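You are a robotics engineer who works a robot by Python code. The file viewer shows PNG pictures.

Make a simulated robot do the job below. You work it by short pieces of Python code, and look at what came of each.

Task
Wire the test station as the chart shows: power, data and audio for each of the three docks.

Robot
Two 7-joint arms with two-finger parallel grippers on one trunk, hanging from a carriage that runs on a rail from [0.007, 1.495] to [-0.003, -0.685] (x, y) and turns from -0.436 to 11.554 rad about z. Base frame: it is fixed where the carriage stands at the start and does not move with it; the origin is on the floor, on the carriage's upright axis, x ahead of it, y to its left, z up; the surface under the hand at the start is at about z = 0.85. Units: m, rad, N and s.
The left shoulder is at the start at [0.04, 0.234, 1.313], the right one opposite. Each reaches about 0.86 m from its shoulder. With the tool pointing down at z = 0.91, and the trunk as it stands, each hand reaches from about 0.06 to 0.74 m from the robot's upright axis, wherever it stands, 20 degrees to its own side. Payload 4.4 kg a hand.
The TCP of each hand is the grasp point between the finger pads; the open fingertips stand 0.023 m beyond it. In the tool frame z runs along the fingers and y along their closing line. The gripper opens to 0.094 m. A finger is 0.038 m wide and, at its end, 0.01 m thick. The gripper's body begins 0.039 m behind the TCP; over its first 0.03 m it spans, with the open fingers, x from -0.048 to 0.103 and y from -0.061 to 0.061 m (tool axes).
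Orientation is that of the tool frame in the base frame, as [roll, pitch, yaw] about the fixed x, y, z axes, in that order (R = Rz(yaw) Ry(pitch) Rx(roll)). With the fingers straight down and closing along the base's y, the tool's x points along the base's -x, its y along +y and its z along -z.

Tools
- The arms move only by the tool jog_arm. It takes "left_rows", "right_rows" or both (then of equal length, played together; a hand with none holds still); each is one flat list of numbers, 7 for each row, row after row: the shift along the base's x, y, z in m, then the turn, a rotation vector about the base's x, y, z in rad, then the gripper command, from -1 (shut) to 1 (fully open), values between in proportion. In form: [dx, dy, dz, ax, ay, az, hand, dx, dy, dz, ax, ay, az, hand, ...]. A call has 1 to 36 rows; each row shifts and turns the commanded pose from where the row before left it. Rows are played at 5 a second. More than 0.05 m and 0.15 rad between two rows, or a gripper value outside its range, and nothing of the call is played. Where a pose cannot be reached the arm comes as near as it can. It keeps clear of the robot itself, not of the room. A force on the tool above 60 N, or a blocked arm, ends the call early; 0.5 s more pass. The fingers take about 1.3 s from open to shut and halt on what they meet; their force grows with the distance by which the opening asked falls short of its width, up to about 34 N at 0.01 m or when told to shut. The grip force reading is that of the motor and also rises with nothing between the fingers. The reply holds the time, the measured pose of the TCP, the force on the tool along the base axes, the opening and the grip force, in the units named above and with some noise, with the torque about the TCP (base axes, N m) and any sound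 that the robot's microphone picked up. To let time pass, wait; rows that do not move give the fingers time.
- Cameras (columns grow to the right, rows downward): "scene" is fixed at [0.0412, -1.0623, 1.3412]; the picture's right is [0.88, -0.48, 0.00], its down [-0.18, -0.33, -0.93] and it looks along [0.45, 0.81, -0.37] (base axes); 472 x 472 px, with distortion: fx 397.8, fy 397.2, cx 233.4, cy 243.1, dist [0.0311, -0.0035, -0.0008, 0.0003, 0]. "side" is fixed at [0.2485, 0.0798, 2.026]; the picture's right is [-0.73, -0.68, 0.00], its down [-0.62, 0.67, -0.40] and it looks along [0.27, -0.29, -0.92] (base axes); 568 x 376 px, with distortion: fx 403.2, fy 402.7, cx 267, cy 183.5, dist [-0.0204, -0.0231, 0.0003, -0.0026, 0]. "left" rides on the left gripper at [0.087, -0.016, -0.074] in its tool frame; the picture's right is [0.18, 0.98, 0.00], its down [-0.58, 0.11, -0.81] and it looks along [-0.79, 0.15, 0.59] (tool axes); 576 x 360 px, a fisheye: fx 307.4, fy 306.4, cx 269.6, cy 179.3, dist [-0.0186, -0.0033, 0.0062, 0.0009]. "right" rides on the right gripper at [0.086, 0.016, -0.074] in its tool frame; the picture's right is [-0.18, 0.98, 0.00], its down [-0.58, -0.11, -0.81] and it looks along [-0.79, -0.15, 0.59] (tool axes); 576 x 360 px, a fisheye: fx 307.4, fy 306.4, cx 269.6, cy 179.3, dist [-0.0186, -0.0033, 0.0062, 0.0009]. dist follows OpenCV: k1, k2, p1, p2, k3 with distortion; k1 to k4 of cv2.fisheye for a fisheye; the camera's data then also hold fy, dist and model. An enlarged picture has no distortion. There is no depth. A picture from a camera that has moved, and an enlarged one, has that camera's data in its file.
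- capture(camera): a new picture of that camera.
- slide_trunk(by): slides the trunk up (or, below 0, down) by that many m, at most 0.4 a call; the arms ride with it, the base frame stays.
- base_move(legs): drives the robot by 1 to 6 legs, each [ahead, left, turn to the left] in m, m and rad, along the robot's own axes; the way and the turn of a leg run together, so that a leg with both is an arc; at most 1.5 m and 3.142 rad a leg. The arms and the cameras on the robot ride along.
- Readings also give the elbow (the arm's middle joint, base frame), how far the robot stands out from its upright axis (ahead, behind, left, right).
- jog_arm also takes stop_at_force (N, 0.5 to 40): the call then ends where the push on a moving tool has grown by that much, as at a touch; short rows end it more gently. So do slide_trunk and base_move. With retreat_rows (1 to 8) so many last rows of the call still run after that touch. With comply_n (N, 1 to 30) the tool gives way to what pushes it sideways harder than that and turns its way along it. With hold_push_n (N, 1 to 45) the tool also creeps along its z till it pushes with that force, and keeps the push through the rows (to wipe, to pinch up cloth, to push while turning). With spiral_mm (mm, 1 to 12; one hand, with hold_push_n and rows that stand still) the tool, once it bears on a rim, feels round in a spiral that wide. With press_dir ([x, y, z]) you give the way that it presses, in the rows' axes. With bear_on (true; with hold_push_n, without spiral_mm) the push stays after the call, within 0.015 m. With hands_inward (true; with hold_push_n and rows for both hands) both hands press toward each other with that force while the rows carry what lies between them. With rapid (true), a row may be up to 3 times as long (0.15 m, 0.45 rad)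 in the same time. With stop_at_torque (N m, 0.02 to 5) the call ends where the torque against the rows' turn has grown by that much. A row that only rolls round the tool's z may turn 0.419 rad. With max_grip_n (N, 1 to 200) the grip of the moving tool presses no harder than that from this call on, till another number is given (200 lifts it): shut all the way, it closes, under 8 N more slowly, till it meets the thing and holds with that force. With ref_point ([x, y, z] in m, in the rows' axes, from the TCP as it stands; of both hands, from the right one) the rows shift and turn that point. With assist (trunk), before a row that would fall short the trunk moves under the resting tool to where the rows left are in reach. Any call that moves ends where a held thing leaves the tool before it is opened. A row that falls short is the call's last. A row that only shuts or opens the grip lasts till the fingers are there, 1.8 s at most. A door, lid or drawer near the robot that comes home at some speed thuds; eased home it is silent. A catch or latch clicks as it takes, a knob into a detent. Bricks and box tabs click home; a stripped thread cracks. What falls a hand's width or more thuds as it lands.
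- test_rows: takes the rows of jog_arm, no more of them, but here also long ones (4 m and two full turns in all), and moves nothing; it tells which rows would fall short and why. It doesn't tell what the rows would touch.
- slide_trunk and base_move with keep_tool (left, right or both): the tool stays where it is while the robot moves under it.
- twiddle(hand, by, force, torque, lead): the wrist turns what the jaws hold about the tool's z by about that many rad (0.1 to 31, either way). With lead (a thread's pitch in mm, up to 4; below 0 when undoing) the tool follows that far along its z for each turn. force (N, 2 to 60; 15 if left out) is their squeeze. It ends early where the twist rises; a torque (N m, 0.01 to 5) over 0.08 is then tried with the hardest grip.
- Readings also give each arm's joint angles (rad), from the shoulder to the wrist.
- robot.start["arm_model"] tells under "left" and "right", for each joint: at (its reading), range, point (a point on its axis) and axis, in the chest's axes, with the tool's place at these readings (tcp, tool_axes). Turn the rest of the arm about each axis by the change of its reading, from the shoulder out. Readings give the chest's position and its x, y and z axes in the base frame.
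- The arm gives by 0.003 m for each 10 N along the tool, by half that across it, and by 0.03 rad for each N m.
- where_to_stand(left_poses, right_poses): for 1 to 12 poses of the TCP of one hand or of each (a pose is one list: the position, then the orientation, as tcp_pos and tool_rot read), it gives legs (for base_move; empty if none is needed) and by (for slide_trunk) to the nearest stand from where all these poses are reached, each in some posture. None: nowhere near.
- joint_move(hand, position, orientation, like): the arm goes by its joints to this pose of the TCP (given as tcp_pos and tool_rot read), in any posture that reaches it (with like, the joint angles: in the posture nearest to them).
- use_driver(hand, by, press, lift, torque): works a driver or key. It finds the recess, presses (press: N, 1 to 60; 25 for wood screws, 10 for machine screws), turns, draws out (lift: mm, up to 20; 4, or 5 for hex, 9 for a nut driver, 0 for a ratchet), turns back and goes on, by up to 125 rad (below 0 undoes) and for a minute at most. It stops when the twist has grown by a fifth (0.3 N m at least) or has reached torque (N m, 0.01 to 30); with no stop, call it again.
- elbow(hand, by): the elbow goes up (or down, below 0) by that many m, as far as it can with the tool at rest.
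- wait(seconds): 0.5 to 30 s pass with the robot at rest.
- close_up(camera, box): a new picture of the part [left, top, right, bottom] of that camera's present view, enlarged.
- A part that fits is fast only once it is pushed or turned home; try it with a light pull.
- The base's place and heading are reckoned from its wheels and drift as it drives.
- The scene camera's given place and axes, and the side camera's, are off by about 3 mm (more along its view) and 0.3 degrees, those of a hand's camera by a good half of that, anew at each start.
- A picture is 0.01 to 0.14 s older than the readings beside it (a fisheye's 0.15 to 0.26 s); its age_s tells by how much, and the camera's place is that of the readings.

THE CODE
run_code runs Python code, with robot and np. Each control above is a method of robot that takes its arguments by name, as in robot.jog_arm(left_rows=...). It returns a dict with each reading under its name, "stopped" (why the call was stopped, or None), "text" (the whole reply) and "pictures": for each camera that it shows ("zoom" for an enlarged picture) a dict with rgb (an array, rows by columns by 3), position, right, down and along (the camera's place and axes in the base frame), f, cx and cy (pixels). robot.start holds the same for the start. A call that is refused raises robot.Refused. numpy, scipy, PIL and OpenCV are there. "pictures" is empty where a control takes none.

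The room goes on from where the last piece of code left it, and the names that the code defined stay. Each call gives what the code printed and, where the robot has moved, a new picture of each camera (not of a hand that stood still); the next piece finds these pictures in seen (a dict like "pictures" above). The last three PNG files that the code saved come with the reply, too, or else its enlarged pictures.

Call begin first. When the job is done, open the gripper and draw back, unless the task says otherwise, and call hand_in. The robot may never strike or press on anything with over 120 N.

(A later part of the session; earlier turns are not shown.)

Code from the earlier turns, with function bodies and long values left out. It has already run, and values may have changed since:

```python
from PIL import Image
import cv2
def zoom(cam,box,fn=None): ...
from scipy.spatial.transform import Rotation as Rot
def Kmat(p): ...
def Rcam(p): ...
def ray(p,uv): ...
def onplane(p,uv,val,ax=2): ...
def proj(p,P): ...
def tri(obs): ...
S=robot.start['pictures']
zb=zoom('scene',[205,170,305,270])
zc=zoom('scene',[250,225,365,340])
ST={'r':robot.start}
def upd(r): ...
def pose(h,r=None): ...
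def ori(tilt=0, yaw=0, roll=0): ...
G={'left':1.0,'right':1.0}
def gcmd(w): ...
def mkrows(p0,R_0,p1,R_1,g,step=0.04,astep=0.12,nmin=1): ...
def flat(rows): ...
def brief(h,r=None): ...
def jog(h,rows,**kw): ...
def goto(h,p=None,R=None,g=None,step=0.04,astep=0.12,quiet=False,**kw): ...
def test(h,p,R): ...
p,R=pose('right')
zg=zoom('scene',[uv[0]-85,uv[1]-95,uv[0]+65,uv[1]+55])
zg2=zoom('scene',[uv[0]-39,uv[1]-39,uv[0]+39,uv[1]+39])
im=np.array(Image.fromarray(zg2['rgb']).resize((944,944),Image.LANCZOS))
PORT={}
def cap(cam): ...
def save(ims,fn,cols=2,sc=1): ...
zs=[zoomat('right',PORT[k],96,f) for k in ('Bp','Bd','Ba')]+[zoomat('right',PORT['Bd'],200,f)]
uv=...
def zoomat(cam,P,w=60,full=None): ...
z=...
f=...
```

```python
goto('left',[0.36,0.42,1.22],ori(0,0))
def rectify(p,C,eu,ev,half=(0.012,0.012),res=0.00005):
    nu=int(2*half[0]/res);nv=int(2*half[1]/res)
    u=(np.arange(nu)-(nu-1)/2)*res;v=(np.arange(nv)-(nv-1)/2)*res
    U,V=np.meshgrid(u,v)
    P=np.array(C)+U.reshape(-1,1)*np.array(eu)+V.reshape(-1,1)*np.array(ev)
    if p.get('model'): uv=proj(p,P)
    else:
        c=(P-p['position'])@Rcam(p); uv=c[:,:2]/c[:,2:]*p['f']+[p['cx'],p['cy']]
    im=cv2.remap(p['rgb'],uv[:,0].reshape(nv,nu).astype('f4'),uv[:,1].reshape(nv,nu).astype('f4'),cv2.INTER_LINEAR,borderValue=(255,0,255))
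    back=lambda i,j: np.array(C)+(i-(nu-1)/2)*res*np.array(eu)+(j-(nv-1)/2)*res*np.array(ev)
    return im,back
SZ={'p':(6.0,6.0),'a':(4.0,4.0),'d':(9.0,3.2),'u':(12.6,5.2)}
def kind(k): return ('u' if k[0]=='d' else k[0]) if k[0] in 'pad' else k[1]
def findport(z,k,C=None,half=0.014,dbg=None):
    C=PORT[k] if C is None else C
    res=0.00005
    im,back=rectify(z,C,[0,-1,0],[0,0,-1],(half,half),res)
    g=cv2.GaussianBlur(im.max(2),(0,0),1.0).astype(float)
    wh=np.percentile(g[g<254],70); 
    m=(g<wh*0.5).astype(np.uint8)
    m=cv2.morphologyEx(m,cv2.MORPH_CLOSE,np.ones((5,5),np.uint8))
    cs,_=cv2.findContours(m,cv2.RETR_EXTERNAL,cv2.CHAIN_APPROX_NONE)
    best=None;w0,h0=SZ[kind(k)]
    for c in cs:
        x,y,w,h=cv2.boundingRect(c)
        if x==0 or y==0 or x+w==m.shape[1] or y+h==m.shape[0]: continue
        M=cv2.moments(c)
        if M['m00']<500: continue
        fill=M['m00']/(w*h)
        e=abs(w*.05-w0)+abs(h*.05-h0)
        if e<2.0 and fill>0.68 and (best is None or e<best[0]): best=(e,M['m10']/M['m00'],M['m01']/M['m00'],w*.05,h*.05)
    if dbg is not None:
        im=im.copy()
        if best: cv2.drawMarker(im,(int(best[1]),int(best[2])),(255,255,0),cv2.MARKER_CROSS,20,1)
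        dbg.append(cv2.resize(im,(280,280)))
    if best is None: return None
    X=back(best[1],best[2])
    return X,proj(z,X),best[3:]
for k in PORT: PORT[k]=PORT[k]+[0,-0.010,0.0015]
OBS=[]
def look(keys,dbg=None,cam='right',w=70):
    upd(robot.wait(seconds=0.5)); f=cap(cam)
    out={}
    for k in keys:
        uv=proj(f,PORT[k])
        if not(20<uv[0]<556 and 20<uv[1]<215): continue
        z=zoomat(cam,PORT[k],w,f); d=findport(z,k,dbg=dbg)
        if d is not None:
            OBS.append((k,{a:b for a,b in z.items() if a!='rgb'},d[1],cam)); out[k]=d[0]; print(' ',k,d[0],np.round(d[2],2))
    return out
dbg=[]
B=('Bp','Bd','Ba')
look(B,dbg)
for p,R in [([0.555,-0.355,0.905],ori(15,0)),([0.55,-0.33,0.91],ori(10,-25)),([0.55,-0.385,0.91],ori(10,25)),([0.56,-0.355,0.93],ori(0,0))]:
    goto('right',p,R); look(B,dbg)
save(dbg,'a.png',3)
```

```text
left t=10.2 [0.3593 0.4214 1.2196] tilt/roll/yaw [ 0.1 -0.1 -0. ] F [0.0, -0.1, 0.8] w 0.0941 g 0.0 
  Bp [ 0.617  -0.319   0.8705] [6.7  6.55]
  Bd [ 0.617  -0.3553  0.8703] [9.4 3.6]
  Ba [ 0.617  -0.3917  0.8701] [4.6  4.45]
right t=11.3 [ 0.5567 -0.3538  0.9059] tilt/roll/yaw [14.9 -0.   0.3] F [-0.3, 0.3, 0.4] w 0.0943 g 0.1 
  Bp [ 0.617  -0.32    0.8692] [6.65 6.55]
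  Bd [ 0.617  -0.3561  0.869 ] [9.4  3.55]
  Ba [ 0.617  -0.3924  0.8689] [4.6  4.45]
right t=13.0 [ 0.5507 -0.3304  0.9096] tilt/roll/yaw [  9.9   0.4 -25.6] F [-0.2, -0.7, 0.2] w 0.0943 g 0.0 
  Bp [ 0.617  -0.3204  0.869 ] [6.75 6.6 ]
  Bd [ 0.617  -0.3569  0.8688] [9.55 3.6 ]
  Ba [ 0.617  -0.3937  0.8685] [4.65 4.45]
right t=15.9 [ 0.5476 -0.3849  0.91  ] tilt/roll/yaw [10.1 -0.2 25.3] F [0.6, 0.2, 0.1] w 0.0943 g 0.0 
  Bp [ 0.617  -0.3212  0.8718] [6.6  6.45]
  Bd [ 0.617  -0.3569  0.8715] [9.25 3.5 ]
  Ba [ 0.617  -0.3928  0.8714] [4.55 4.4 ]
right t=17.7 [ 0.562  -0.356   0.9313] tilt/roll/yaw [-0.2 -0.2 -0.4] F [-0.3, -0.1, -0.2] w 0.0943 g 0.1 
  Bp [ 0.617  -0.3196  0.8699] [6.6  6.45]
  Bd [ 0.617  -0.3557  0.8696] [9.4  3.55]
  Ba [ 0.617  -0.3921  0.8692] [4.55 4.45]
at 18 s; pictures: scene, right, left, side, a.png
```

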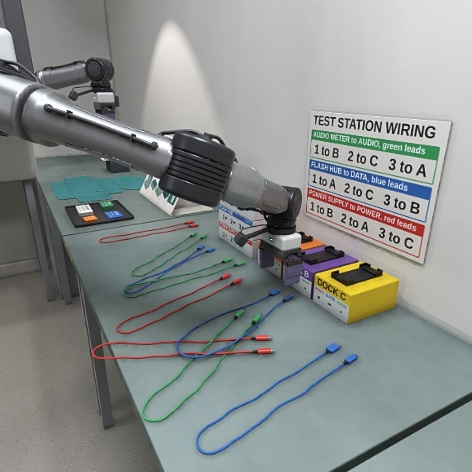

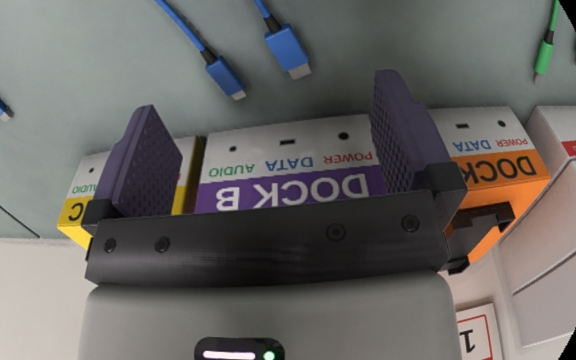

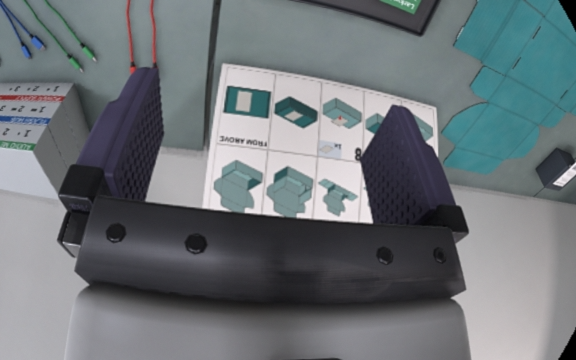

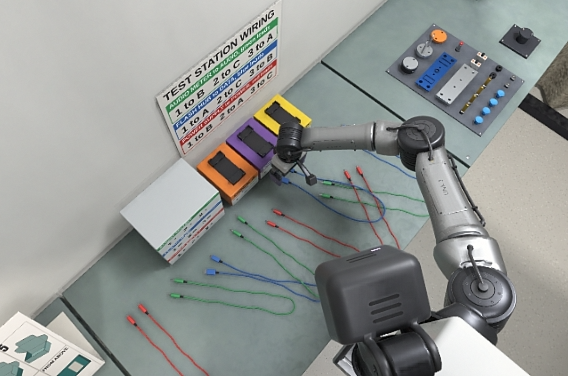

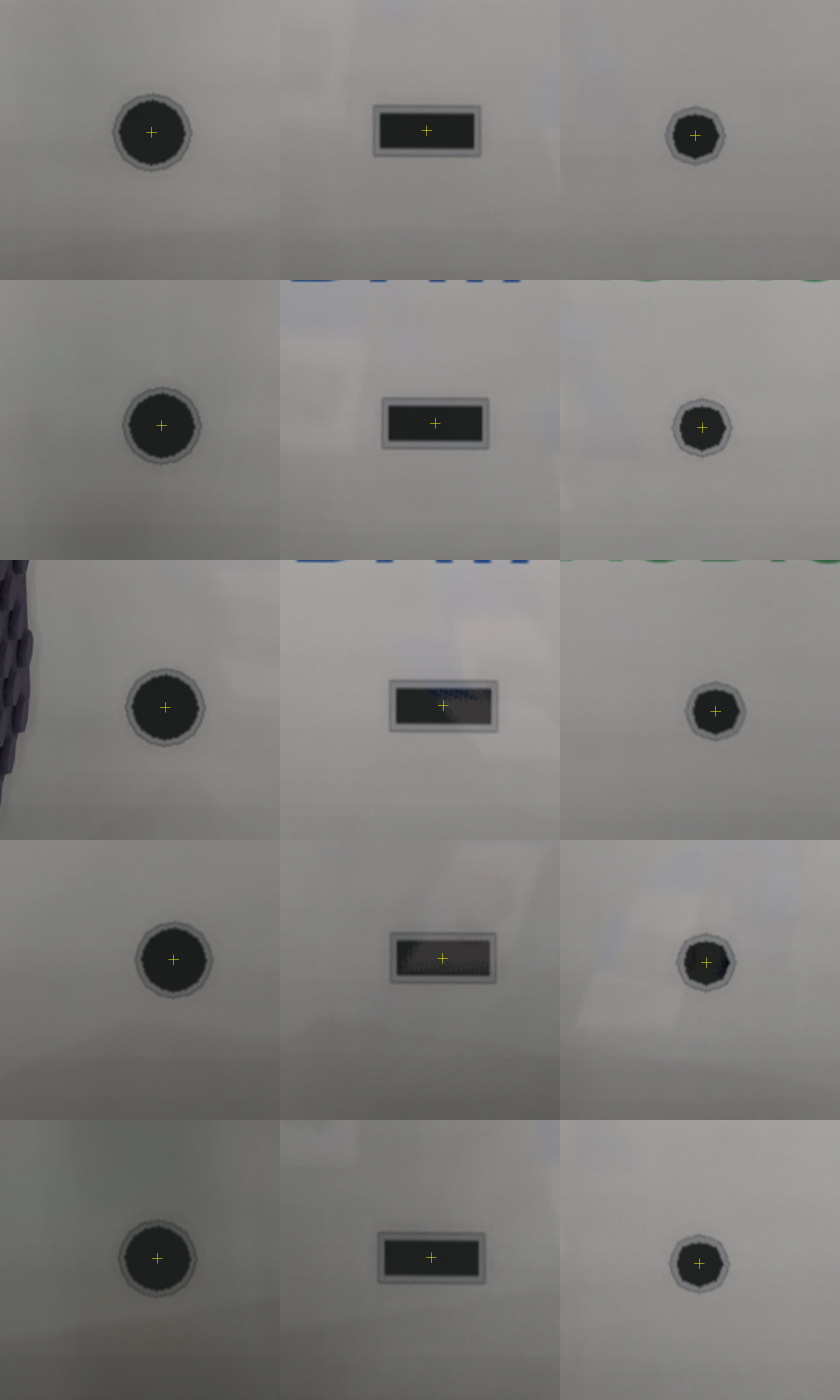

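```python
dbg=[]
C_=('Cp','Cd','Ca');A_=('Ap','Ad','Aa')
for p,R,ks in [([0.56,-0.48,0.905],ori(0,0),C_),([0.55,-0.48,0.92],ori(20,0,15),C_),([0.55,-0.48,0.92],ori(20,0,-15),C_),([0.555,-0.23,0.905],ori(0,0),A_),([0.55,-0.23,0.92],ori(20,0),A_)]:
    goto('right',p,R); look(ks,dbg)
goto('right',[0.54,-0.2,0.93],ori(20,0))
dbg2=[]
for y,ks in [(-0.085,('p3','d3','a3')),(-0.03,('p2','d2','a2')),(0.025,('p1','d1','a1'))]:
    for z,k,t in zip((0.905,0.955,1.01),ks,(20,25,10)):
        goto('right',[0.55,y,z],ori(t,0)); look([k],dbg2)
save(dbg,'a.png',3);save(dbg2,'b.png',3)
```

```text
right t=19.4 [ 0.5608 -0.4824  0.9051] tilt/roll/yaw [-0.1  0.  -0. ] F [1.1, 0.0, -1.2] w 0.0943 g 0.1 
  Cp [ 0.617 -0.444  0.87 ] [6.65 6.5 ]
  Cd [ 0.617  -0.4802  0.8697] [9.45 3.55]
  Ca [ 0.617  -0.5166  0.8695] [4.6  4.45]
right t=21.1 [ 0.5504 -0.4775  0.9207] tilt/roll/yaw [20.2 14.9  0.1] F [0.3, -0.3, 0.7] w 0.0943 g 0.1 
  Cp [ 0.617  -0.4445  0.8701] [6.65 6.55]
  Cd [ 0.617  -0.4806  0.87  ] [9.4  3.55]
  Ca [ 0.617  -0.5169  0.8698] [4.55 4.45]
right t=23.0 [ 0.5498 -0.4803  0.9187] tilt/roll/yaw [ 19.8 -15.2   0.1] F [0.1, -0.3, 0.2] w 0.0943 g 0.0 
  Cp [ 0.617  -0.4456  0.8707] [6.6 6.5]
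  Cd [ 0.617  -0.4816  0.8706] [9.4 3.5]
  Ca [ 0.617  -0.5177  0.8704] [4.6  4.45]
right t=25.3 [ 0.552  -0.2289  0.9054] tilt/roll/yaw [0.1 0.1 0.2] F [0.7, -1.2, -0.4] w 0.0943 g 0.0 
  Ap [ 0.617  -0.1949  0.871 ] [6.6  6.45]
  Ad [ 0.617  -0.231   0.8708] [9.4  3.55]
  Aa [ 0.617  -0.2673  0.8707] [4.6  4.45]
right t=26.8 [ 0.5505 -0.2315  0.9189] tilt/roll/yaw [20.2  0.1  0. ] F [0.3, -0.1, -0.1] w 0.0943 g 0.1 
  Ap [ 0.617  -0.1938  0.8714] [6.6 6.5]
  Ad [ 0.617  -0.2297  0.8712] [9.35 3.55]
  Aa [ 0.617  -0.2658  0.8709] [4.6  4.45]
right t=27.9 [ 0.5408 -0.2013  0.932 ] tilt/roll/yaw [19.9  0.1  0.1] F [-0.4, 0.4, 0.3] w 0.0943 g 0.1 
right t=28.9 [ 0.5515 -0.0835  0.9035] tilt/roll/yaw [20.2 -0.6 -0.1] F [0.2, 0.1, 0.5] w 0.0943 g 0.0 
  p3 [ 0.617  -0.0862  0.8734] [6.7 6.5]
right t=30.2 [ 0.5502 -0.0839  0.9544] tilt/roll/yaw [24.7  0.3 -0. ] F [-0.2, -0.6, -0.7] w 0.0943 g 0.2 
  d3 [ 0.617  -0.0847  0.9339] [12.9   5.55]
right t=31.8 [ 0.5509 -0.0841  1.0073] tilt/roll/yaw [10.  -0.1  0.1] F [0.4, -0.7, 0.1] w 0.0943 g 0.0 
  a3 [ 0.617  -0.0874  0.996 ] [4.5 4.4]
right t=33.6 [ 0.5521 -0.0326  0.906 ] tilt/roll/yaw [20.5  0.1 -0.1] F [-0.8, 0.4, 1.3] w 0.0943 g 0.0 
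  p2 [ 0.617  -0.0303  0.8748] [6.55 6.4 ]
right t=35.0 [ 0.5488 -0.0303  0.9573] tilt/roll/yaw [24.6  0.1  0.1] F [0.4, 0.5, 0.8] w 0.0943 g 0.1 
  d2 [ 0.617  -0.0298  0.9339] [13.05  5.6 ]
right t=36.5 [ 0.5502 -0.0298  1.0104] tilt/roll/yaw [10.3 -0.1  0. ] F [-0.3, -0.2, -0.4] w 0.0943 g 0.0 
  a2 [ 0.617  -0.0313  0.9927] [4.55 4.45]
right t=38.0 [0.5504 0.0262 0.9036] tilt/roll/yaw [19.8 -0.2 -0.2] F [1.0, 0.3, -0.7] w 0.0943 g 0.1 
  p1 [0.617  0.0244 0.8745] [6.6 6.5]
right t=39.3 [0.5505 0.0254 0.9528] tilt/roll/yaw [25.2  0.1 -0.1] F [0.6, -0.5, -0.1] w 0.0943 g 0.1 
  d1 [0.617  0.0245 0.9332] [12.8   5.55]
right t=40.9 [0.5481 0.0229 1.0114] tilt/roll/yaw [9.9 0.  0.4] F [0.7, -1.0, 0.7] w 0.0943 g 0.0 
  a1 [0.617  0.0251 0.9931] [4.55 4.45]
at 41 s; pictures: scene, right, side, a.png, b.png
```

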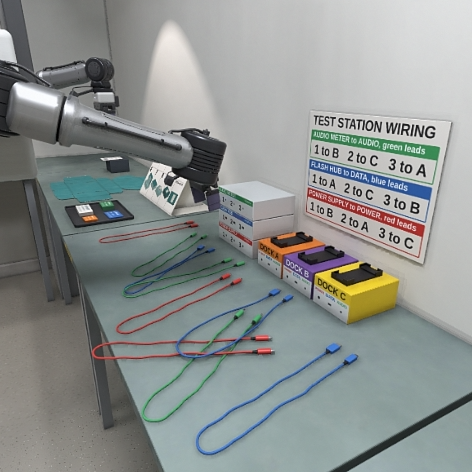

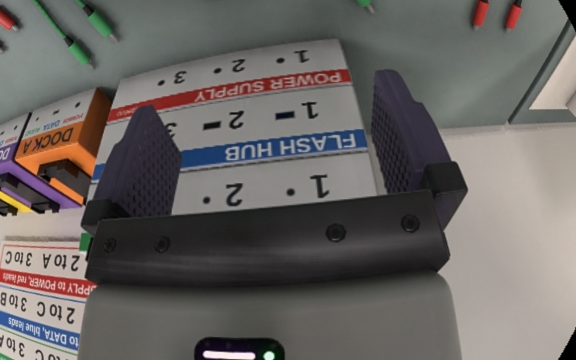

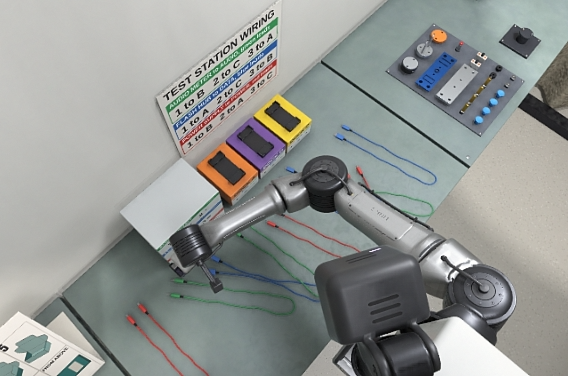

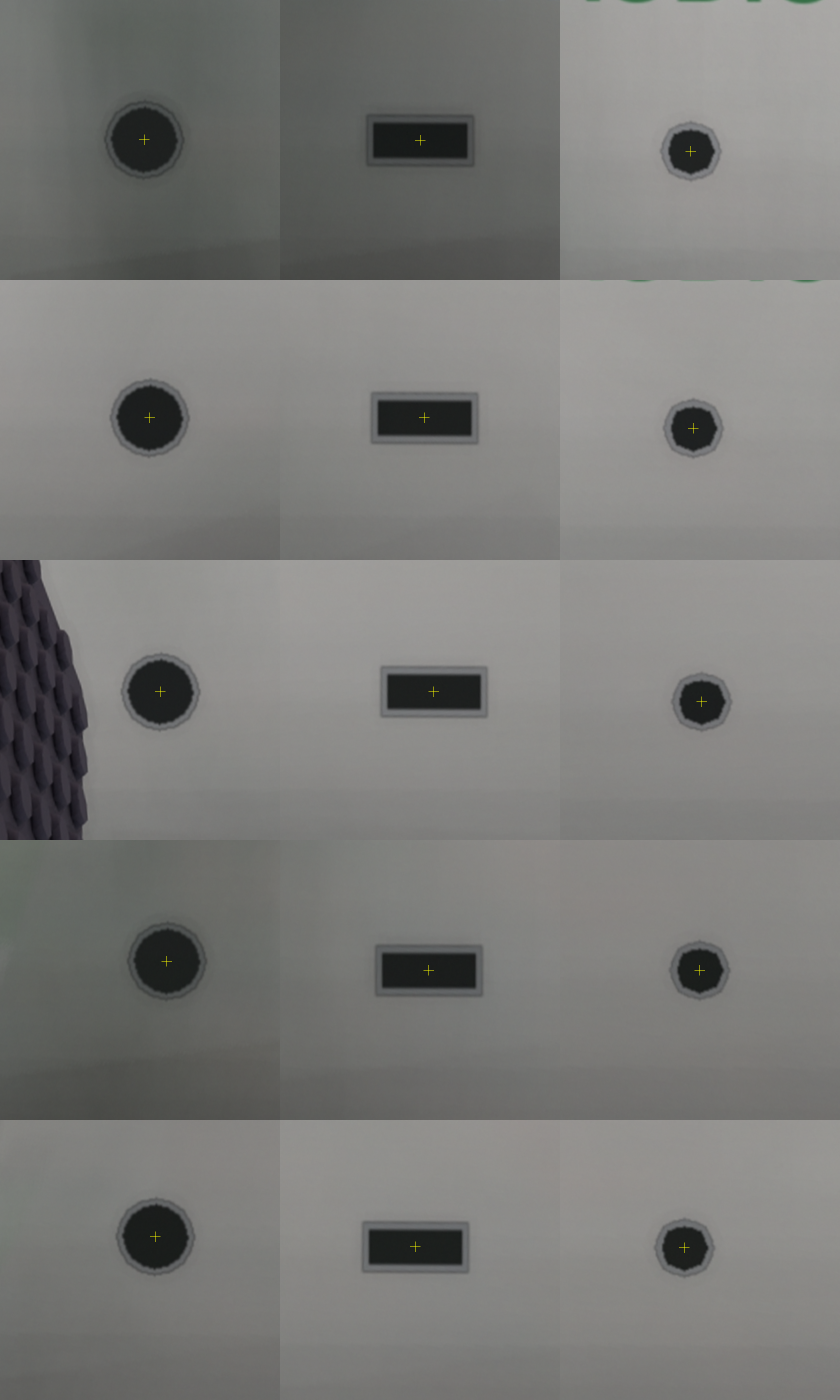

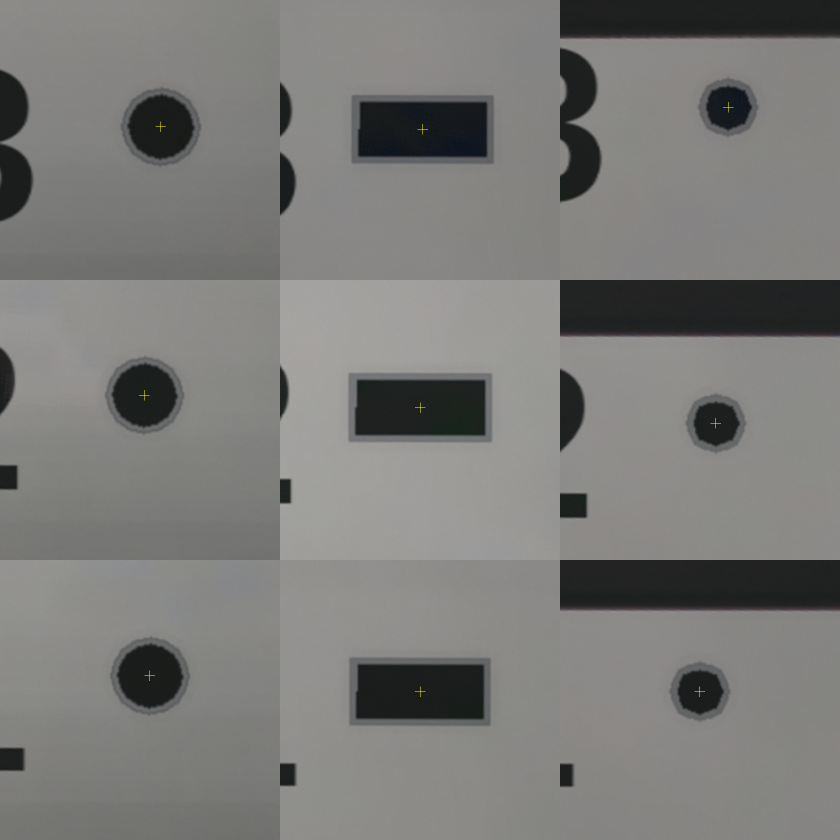

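```python
for k in PORT:
    o=[onplane(z,uv,0.617,0) for kk,z,uv,c in OBS if kk==k]; PORT[k]=np.mean(o,0)
ims=[]
for p,R in [([0.57,0.024,0.945],ori(28,0)),([0.565,0.03,0.95],ori(20,-20))]:
    goto('right',p,R);upd(robot.wait(seconds=0.5))
    z=zoomat('right',PORT['d1'],56)
    im,_=rectify(z,PORT['d1'],[0,-1,0],[0,0,-1],(0.011,0.007),0.00004)
    ims+= [im,np.clip((im.astype(float)-10)*5,0,255).astype(np.uint8)]
save(ims,'a.png',2)
```

```text
right t=42.5 [0.5717 0.0257 0.9449] tilt/roll/yaw [28.3 -0.   0.3] F [0.2, 0.0, 0.6] w 0.0943 g 0.0 
right t=44.2 [0.563  0.0301 0.9492] tilt/roll/yaw [ 20.   -0.1 -20.5] F [-0.6, 0.5, 0.1] w 0.0943 g 0.1
at 45 s; pictures: scene, right, side, a.png
```

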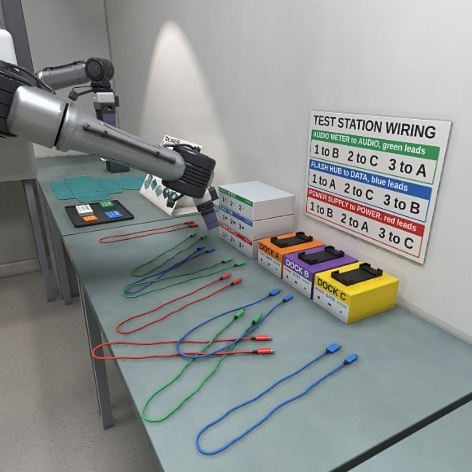

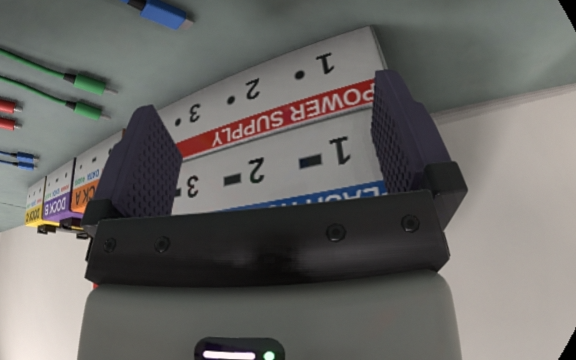

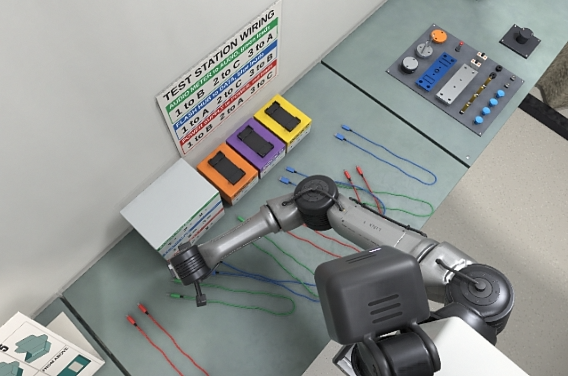

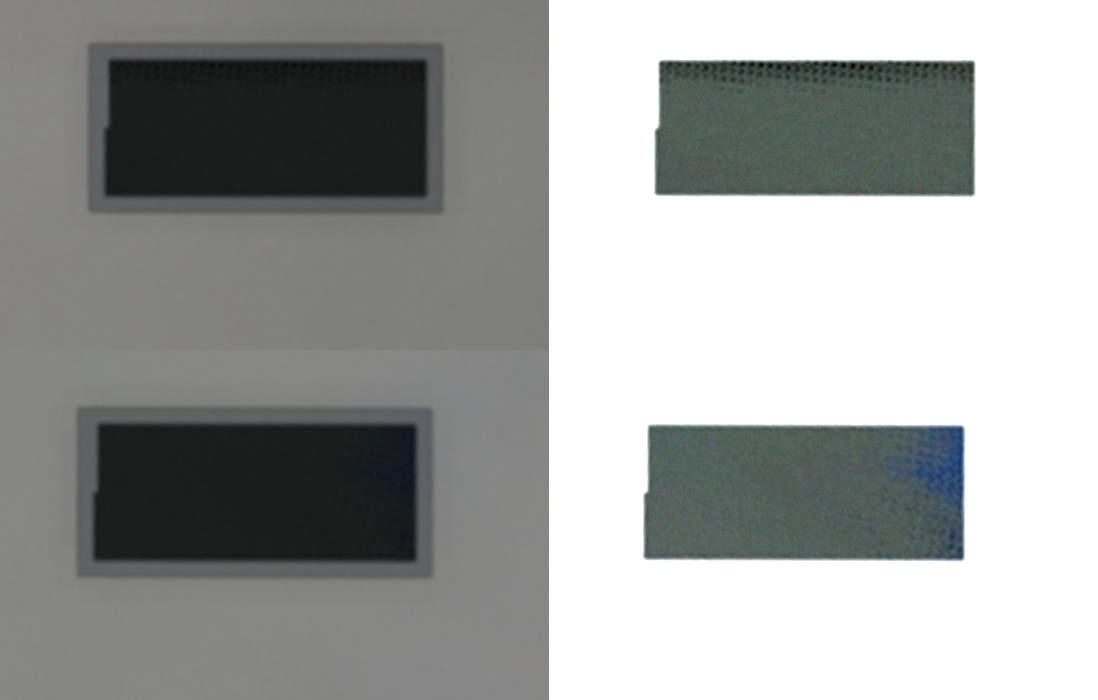

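```python
goto('right',[0.50,0.0,0.97],ori(0,0))
def topview(z,C,half=0.04,res=0.0001,grid=0.01,zz=None):
    # up in the picture = +x, left = +y
    C=np.array(C,float)
    im,back=rectify(z,C,[0,-1,0],[-1,0,0],(half,half),res); im=im.copy()
    n=im.shape[0]
    for g in np.arange(np.ceil((C[0]-half)/grid),np.floor((C[0]+half)/grid)+1)*grid:
        j=int(round((C[0]-g)/res+(n-1)/2)); cv2.line(im,(0,j),(12,j),(255,255,0),1); cv2.putText(im,'%d'%round(g*1000),(14,j+4),0,0.4,(255,255,0),1)
        for g2 in np.arange(np.ceil((C[1]-half)/grid),np.floor((C[1]+half)/grid)+1)*grid:
            i=int(round((C[1]-g2)/res+(n-1)/2)); cv2.circle(im,(i,j),1,(255,255,0),-1)
    for g in np.arange(np.ceil((C[1]-half)/grid),np.floor((C[1]+half)/grid)+1)*grid:
        i=int(round((C[1]-g)/res+(n-1)/2)); cv2.line(im,(i,0),(i,12),(255,255,0),1); cv2.putText(im,'%d'%round(g*1000),(i-14,26),0,0.4,(255,255,0),1)
    return im
TV={}
ims=[]
for n,C in [('b',[0.525,-0.012,0.856]),('g',[0.555,-0.147,0.856]),('r',[0.497,-0.238,0.856])]:
    goto('right',[C[0]-0.0,C[1],0.93],ori(-30,0));upd(robot.wait(seconds=0.5))
    z=zoomat('right',C,170);TV[n]=z
    ims.append(topview(z,C,0.045))
for i,n in zip(ims,'abc'): save([i],n+'.png')
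```

```text
right t=46.1 [ 0.5014 -0.0005  0.97  ] tilt/roll/yaw [0.1 0.4 0.2] F [0.1, 0.9, 0.4] w 0.0943 g 0.0 
right t=47.7 [ 0.5191 -0.012   0.9323] tilt/roll/yaw [-29.4  -0.4   0.1] F [0.3, 0.2, -0.3] w 0.0943 g 0.1 STOP:stopped in row 5 (right hand): the arm was blocked (hand on something outside); the commanded pose is now the measured one
right t=50.0 [ 0.5148 -0.0268  0.9405] tilt/roll/yaw [-29.6   0.8   2.2] F [-0.1, 0.5, 0.9] w 0.0943 g 0.1 STOP:stopped in row 3 (right hand): the arm was blocked (hand on something outside); the commanded pose is now the measured one
right t=52.1 [ 0.4974 -0.239   0.9282] tilt/roll/yaw [-30.   -0.    0.2] F [-0.1, 0.1, -0.5] w 0.0943 g 0.0
at 53 s; hardest press of base, trunk or arm so far: 61 N; pictures: scene, right, side, a.png, b.png, c.png
```

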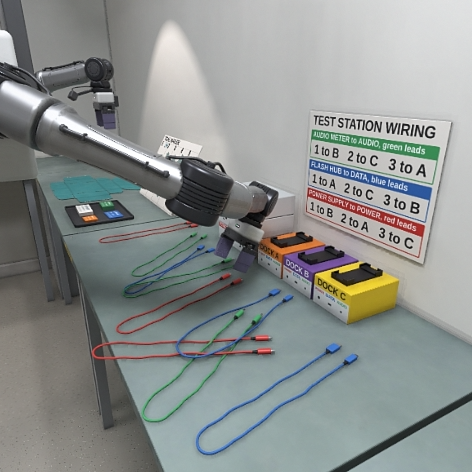

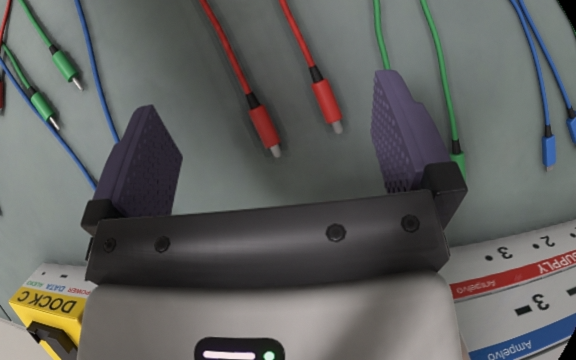

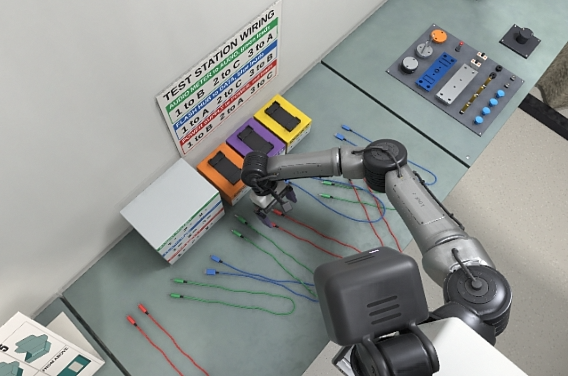

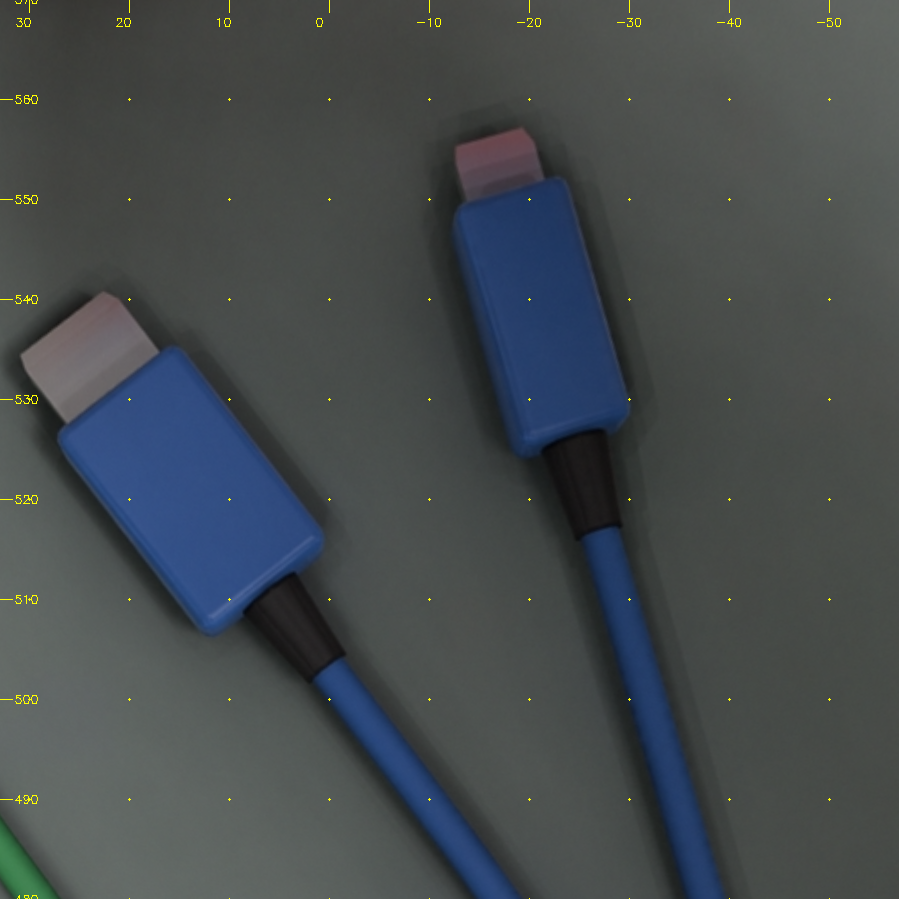

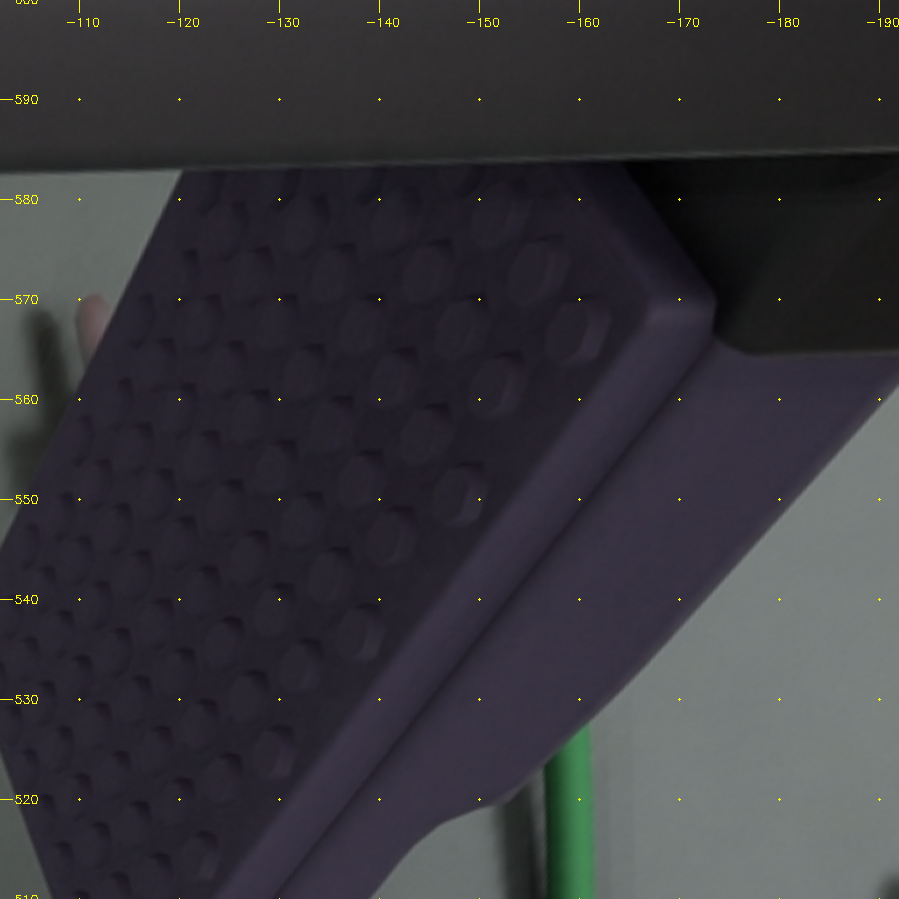

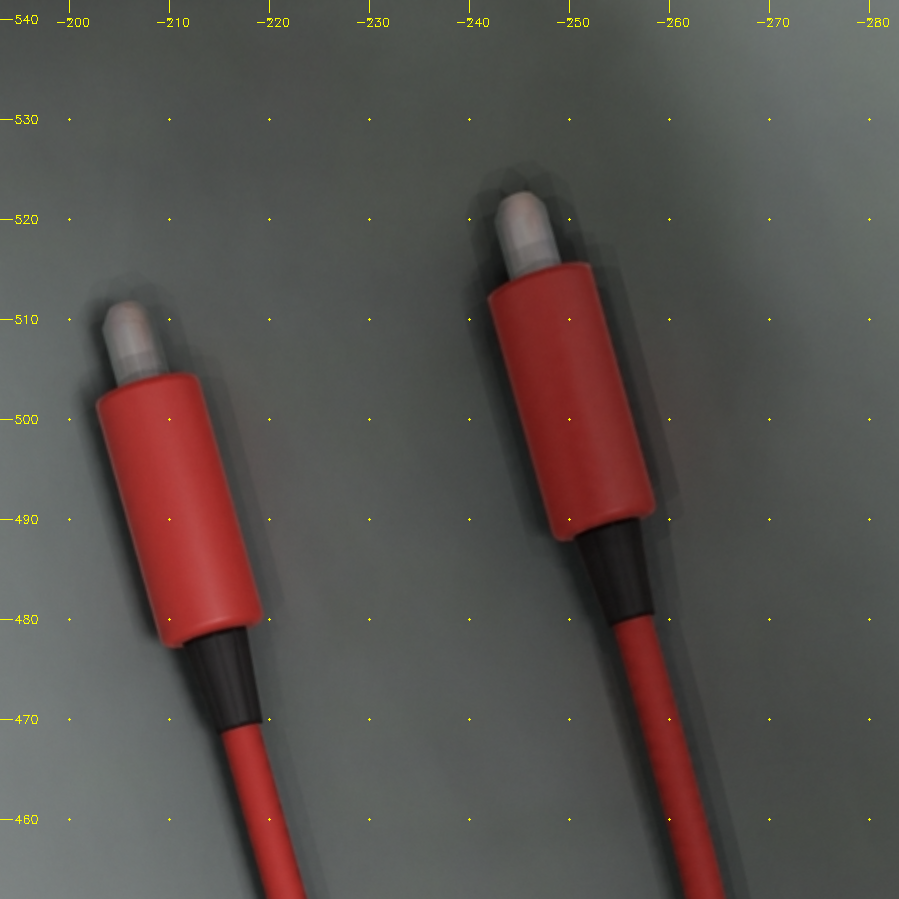

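```python
def boxpts(x,y,z,n=(3,5,3)):
    return np.array([[a,b,c] for a in np.linspace(*x,n[0]) for b in np.linspace(*y,n[1]) for c in np.linspace(*z,n[2])])
def handpts(w,h='right'):
    s=1 if h=='right' else -1
    parts={'finger':np.r_[boxpts((-.019,.019),(w/2,w/2+.011),(-.03,.023),(3,2,6)),boxpts((-.019,.019),(-w/2-.011,-w/2),(-.03,.023),(3,2,6))],
     'body':boxpts((-.027,.027),(-.061,.061),(-.105,-.039),(3,7,8)),
     'box':boxpts((-.048,-.027),(-.03,.03),(-.098,-.060),(2,5,6)),
     'flange':np.array([[.037*np.cos(a),.037*np.sin(a),z] for a in np.linspace(0,6.28,16) for z in(-.10,-.118,-.135)]),
     'wrist':np.array([[.062*np.cos(a),.062*np.sin(a),z] for a in np.linspace(0,6.28,16) for z in(-.125,-.162,-.20)]),
     'cam':boxpts((.078,.115),(s*.016-.016,s*.016+.016),(-.10,-.06),(2,2,2))}
    return parts
XF=0.617
WORLD={'stack':([XF,-0.142,0],[0.78,0.078,1.030]),'docks':([XF,-0.54,0],[0.78,-0.172,0.921]),'cradle':([XF+0.015,-0.53,0],[0.78,-0.19,0.938]),'wall':([0.79,-3,0],[2,3,3]),'table':([0.144,-3,0],[2,3,0.85]),'sign':([0.60,0.30,0],[0.8,0.7,1.08])}
def clearance(p,R,w,h='right',skip=()):
    best=(9,'','')
    for n,P in handpts(w,h).items():
        Q=p+R.apply(P)
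        for m,(lo,hi) in WORLD.items():
            if (n,m) in skip: continue
            d=np.maximum(np.array(lo)-Q,Q-np.array(hi)); 
            dist=np.where(d.max(1)>0,np.linalg.norm(np.maximum(d,0),axis=1),d.max(1)).min()
            if dist<best[0]: best=(round(float(dist),4),n,m)
    return best
class Stop(Exception): pass
def goto(h,p=None,R=None,g=None,step=0.04,astep=0.12,quiet=False,margin=0.006,skip=(),ok=False,**kw):
    p0,R_0=pose(h); p=p0 if p is None else np.array(p,float); R=R_0 if R is None else R
    if g is not None: G[h]=g
    w=max(ST['r'][h+'_width'],(G[h]+1)/2*0.094)
    dr=(R*R_0.inv()).as_rotvec(); c0=clearance(p0,R_0,w,h,skip)[0]
    for t in np.linspace(0.05,1,20):
        c=clearance(p0+t*(p-p0),Rot.from_rotvec(dr*t)*R_0,w,h,skip)
        if c[0]<min(margin,c0-0.0005): raise Stop('clearance %s at t=%.2f'%(c,t))
    r=jog(h,mkrows(p0,R_0,p,R,G[h],step,astep),**kw)
    if not quiet or r['stopped']: brief(h)
    if r['stopped'] and not ok: raise Stop(r['stopped'])
    return r
print('the blocked pose:',clearance(np.array([0.5191,-0.012,0.9323]),ori(-29.4),0.094))
goto('right',[0.47,-0.25,0.95],ori(0,0))
zb2=zoom('scene',[205,170,305,270])
save([zb,zb2,cv2.absdiff(zb['rgb'],zb2['rgb'])],'a.png',3)
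```

```text
the blocked pose: (-0.0163, 'wrist', 'stack')
right t=54.1 [ 0.4691 -0.2501  0.9521] tilt/roll/yaw [ 0.2  0.2 -0.2] F [0.4, 0.2, 0.4] w 0.0943 g 0.0
at 54 s; hardest press of base, trunk or arm so far: 61 N; pictures: scene, right, side, a.png
```

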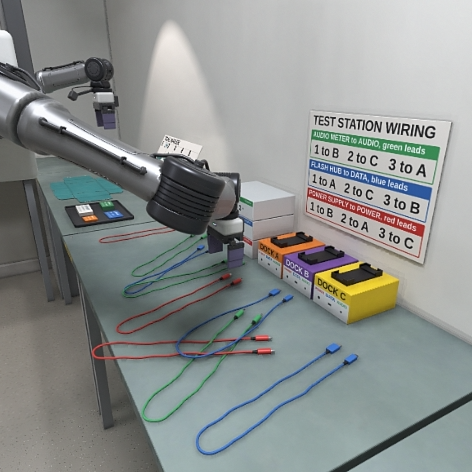

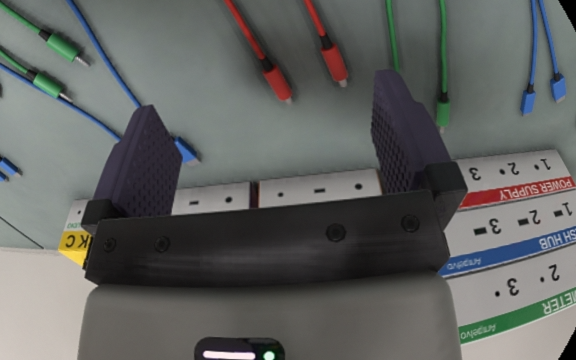

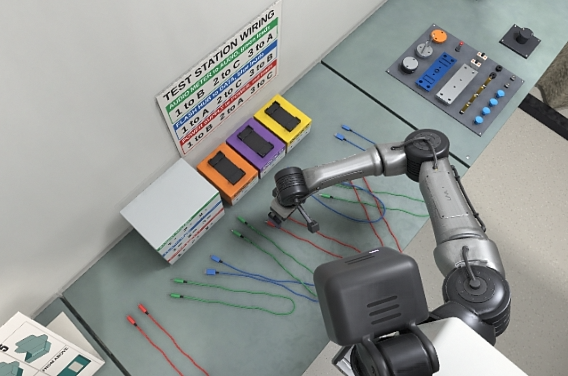

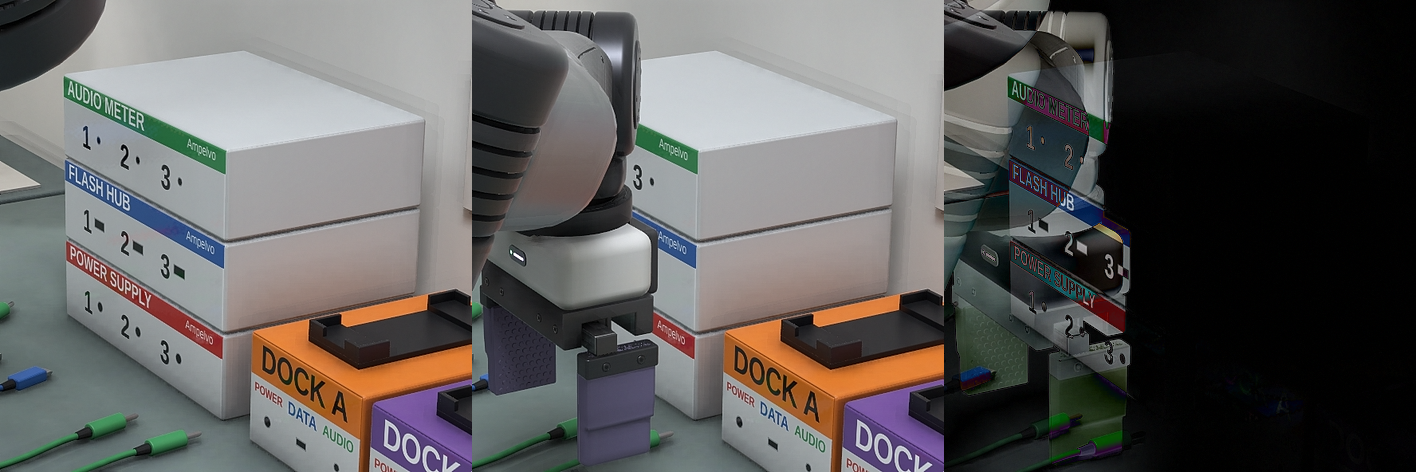

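```python
goto('right',[0.53,-0.085,0.955],ori(20,0))
goto('right',[0.55,-0.03,0.955],ori(20,0))
ks=['p1','p2','p3','d1','d2','d3']
o=look(ks)
for k in o: print(k,(o[k]-PORT[k])*1000)
goto('right',[0.55,-0.03,1.02],ori(15,0))
o=look(['a1','a2','a3'])
for k in o: print(k,(o[k]-PORT[k])*1000)
zb2=zoom('scene',[205,170,305,270])
```

```text
right t=55.6 [ 0.5313 -0.0838  0.9578] tilt/roll/yaw [19.9 -0.  -0.3] F [0.3, 0.3, 0.2] w 0.0943 g 0.0 
right t=56.4 [ 0.5518 -0.0295  0.9552] tilt/roll/yaw [19.8 -0.   0.2] F [0.5, -0.2, -0.6] w 0.0943 g 0.2 
  p1 [0.617  0.0232 0.8768] [6.55 6.45]
  p2 [ 0.617  -0.0299  0.8765] [6.6  6.45]
  p3 [ 0.617  -0.0832  0.8763] [6.65 6.45]
  d2 [ 0.617  -0.0301  0.9351] [12.95  5.6 ]
  d3 [ 0.617  -0.0834  0.9349] [13.05  5.65]
p1 [ 0.     -1.1822  2.2685]
p2 [0.     0.3964 1.7186]
p3 [0.     2.9721 2.8809]
d2 [ 0.     -0.2215  1.1615]
d3 [0.     1.2759 1.0172]
right t=57.7 [ 0.5459 -0.0313  1.0181] tilt/roll/yaw [15.4  0.   0.2] F [-0.6, 1.6, 0.2] w 0.0943 g 0.0 
  a2 [ 0.617  -0.029   0.9937] [4.6  4.45]
  a3 [ 0.617  -0.0824  0.9936] [4.55 4.45]
a2 [0.     2.2597 1.035 ]
a3 [ 0.      4.9939 -2.4196]
at 58 s; hardest press of base, trunk or arm so far: 61 N; pictures: scene, right, side, 178_zoom.png, 179_zoom.png, 180_zoom.png
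```

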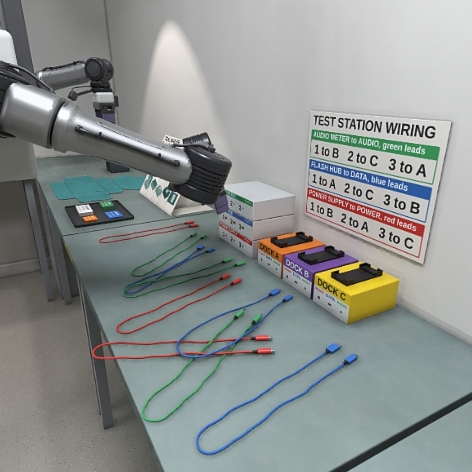

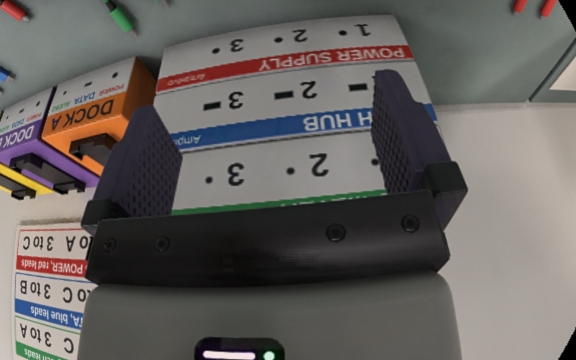

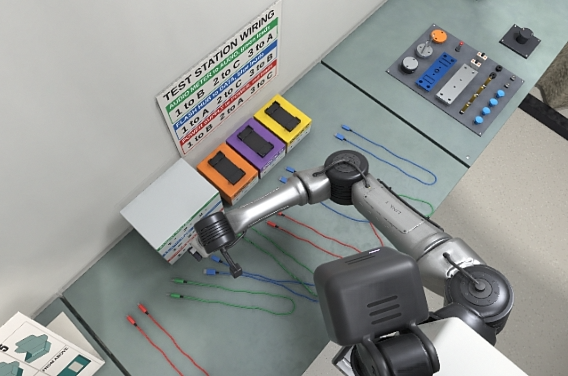

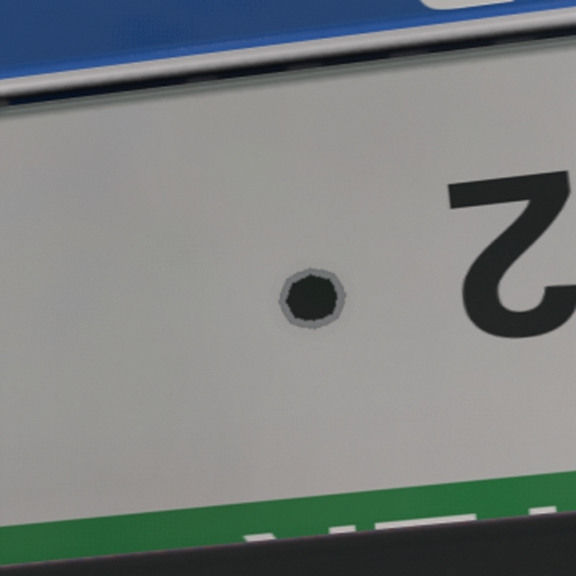

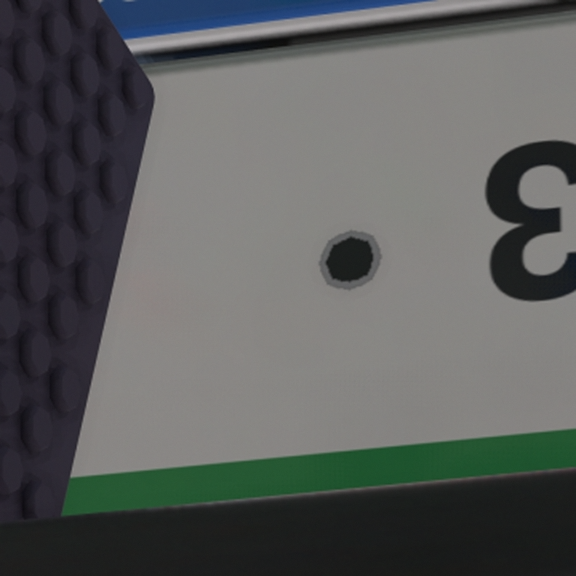

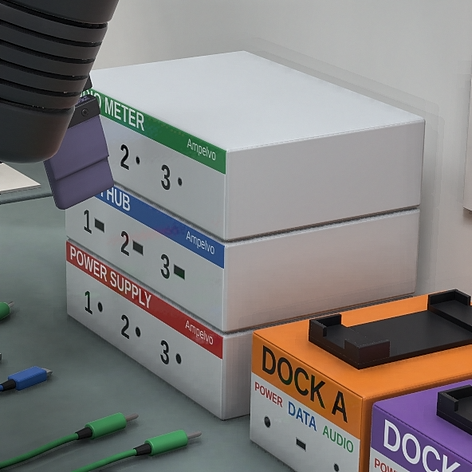

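```python
from scipy.optimize import least_squares
keys=list(PORT)
views={}
for k,z,uv,c in OBS: views.setdefault(tuple(np.round(z['position'],3)),[]).append((k,z,uv))
vk=list(views);print(len(vk),len(OBS))
def model(x):
    xd,xs,yA,sd,pd,zd,y1,ss,zp,sz,slope=x[:11]
    P={}
    for i,d in enumerate('ABC'):
        for j,t in enumerate('pda'): P[d+t]=np.array([xd+slope*(i*sd+j*pd),yA-i*sd-j*pd,zd])
    for i,t in enumerate('pda'):
        for j in range(3): P[t+str(j+1)]=np.array([xs,y1-j*ss,zp+i*sz])
    return P
def res(x,sv=0.001,sr=0.003):
    P=model(x);cm=x[11:17];out=[cm[:3]/0.002,cm[3:]/0.004]
    for i,v in enumerate(vk):
        e=x[17+6*i:23+6*i];out+=[e[:3]/sv,e[3:]/sr]
        for k,z,uv in views[v]:
            Rc=Rcam(z);o=z['position']+Rc@cm[:3]+e[:3]
            Rc=Rot.from_rotvec(e[3:]).as_matrix()@Rc@Rot.from_rotvec(cm[3:]).as_matrix()
            c=(P[k]-o)@Rc;out.append((c[:2]/c[2]*z['f']+[z['cx'],z['cy']]-uv)/1.0)
    return np.concatenate(out)
x0=np.r_[0.62,0.62,-0.194,0.125,0.037,0.87,0.025,0.055,0.873,0.06,0,np.zeros(6+6*len(vk))]
sol=least_squares(res,x0,x_scale=0.001)
x=sol.x;cov=np.linalg.inv(sol.jac.T@sol.jac)
print(x[:11]);print(np.sqrt(np.diag(cov))[:17]);print('cam',x[11:17],sol.cost)
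print((x[17:].reshape(-1,6)*1000).round(1))
```

```text
21 46
[ 0.6178  0.6213 -0.1929  0.1252  0.0363  0.8714  0.0254  0.0548  0.8734  0.0603 -0.0036]
[0.0017 0.0018 0.0015 0.0005 0.0005 0.0017 0.0013 0.0003 0.0016 0.0004 0.0026 0.0013 0.0014 0.0017 0.003  0.0024 0.0015]
cam [ 0.0009  0.001  -0.0011 -0.001   0.0033 -0.0025] 12.491048390623398
[[ 0.6 -0.4 -0.4 -0.4  0.  -0.4]
 [-0.   0.3  0.9  0.4 -1.4  0.2]
 [ 0.6  0.4  0.4  0.1 -1.   1.2]
 [-0.4  0.5 -0.5  0.2  1.1  1.1]
 [-0.  -0.1  0.4 -0.7 -0.4  0.6]
 [-0.1 -0.7  0.  -0.8  0.  -0.6]
 [-0.1  0.  -0.1  0.2  0.3  0.1]
 [-0.7  0.4  0.3  0.5  0.   0. ]
 [ 0.3  0.3 -0.6  1.1  0.5  0. ]
 [-0.  -0.6 -0.5 -1.5  0.8 -0.3]
 [ 0.2  0.7  0.3  0.4 -0.6  1.2]
 [-0.1 -0.4 -0.1 -0.2  0.2 -0.6]
 [-0.3  1.7 -1.1  1.2  1.8  2.5]
 [-0.2 -0.1 -0.5  0.   1.  -0.2]
 [-0.1 -0.4 -0.1 -0.2  0.2 -0.7]
 [ 0.5  0.6  1.1  0.2 -2.1  1. ]
 [-0.2  0.  -0.4  0.1  0.8  0. ]
 [ 0.1 -0.1  0.3 -0.1 -0.6 -0.1]
 [ 0.3 -0.7  0.9 -0.6 -1.6 -1. ]
 [-0.2 -0.3 -0.8 -0.4  1.1 -0.1]
 [-0.1 -1.1  0.6 -0.8 -0.8 -2. ]]
at 58 s; hardest press of base, trunk or arm so far: 61 N; pictures: none, as the robot has not moved
```

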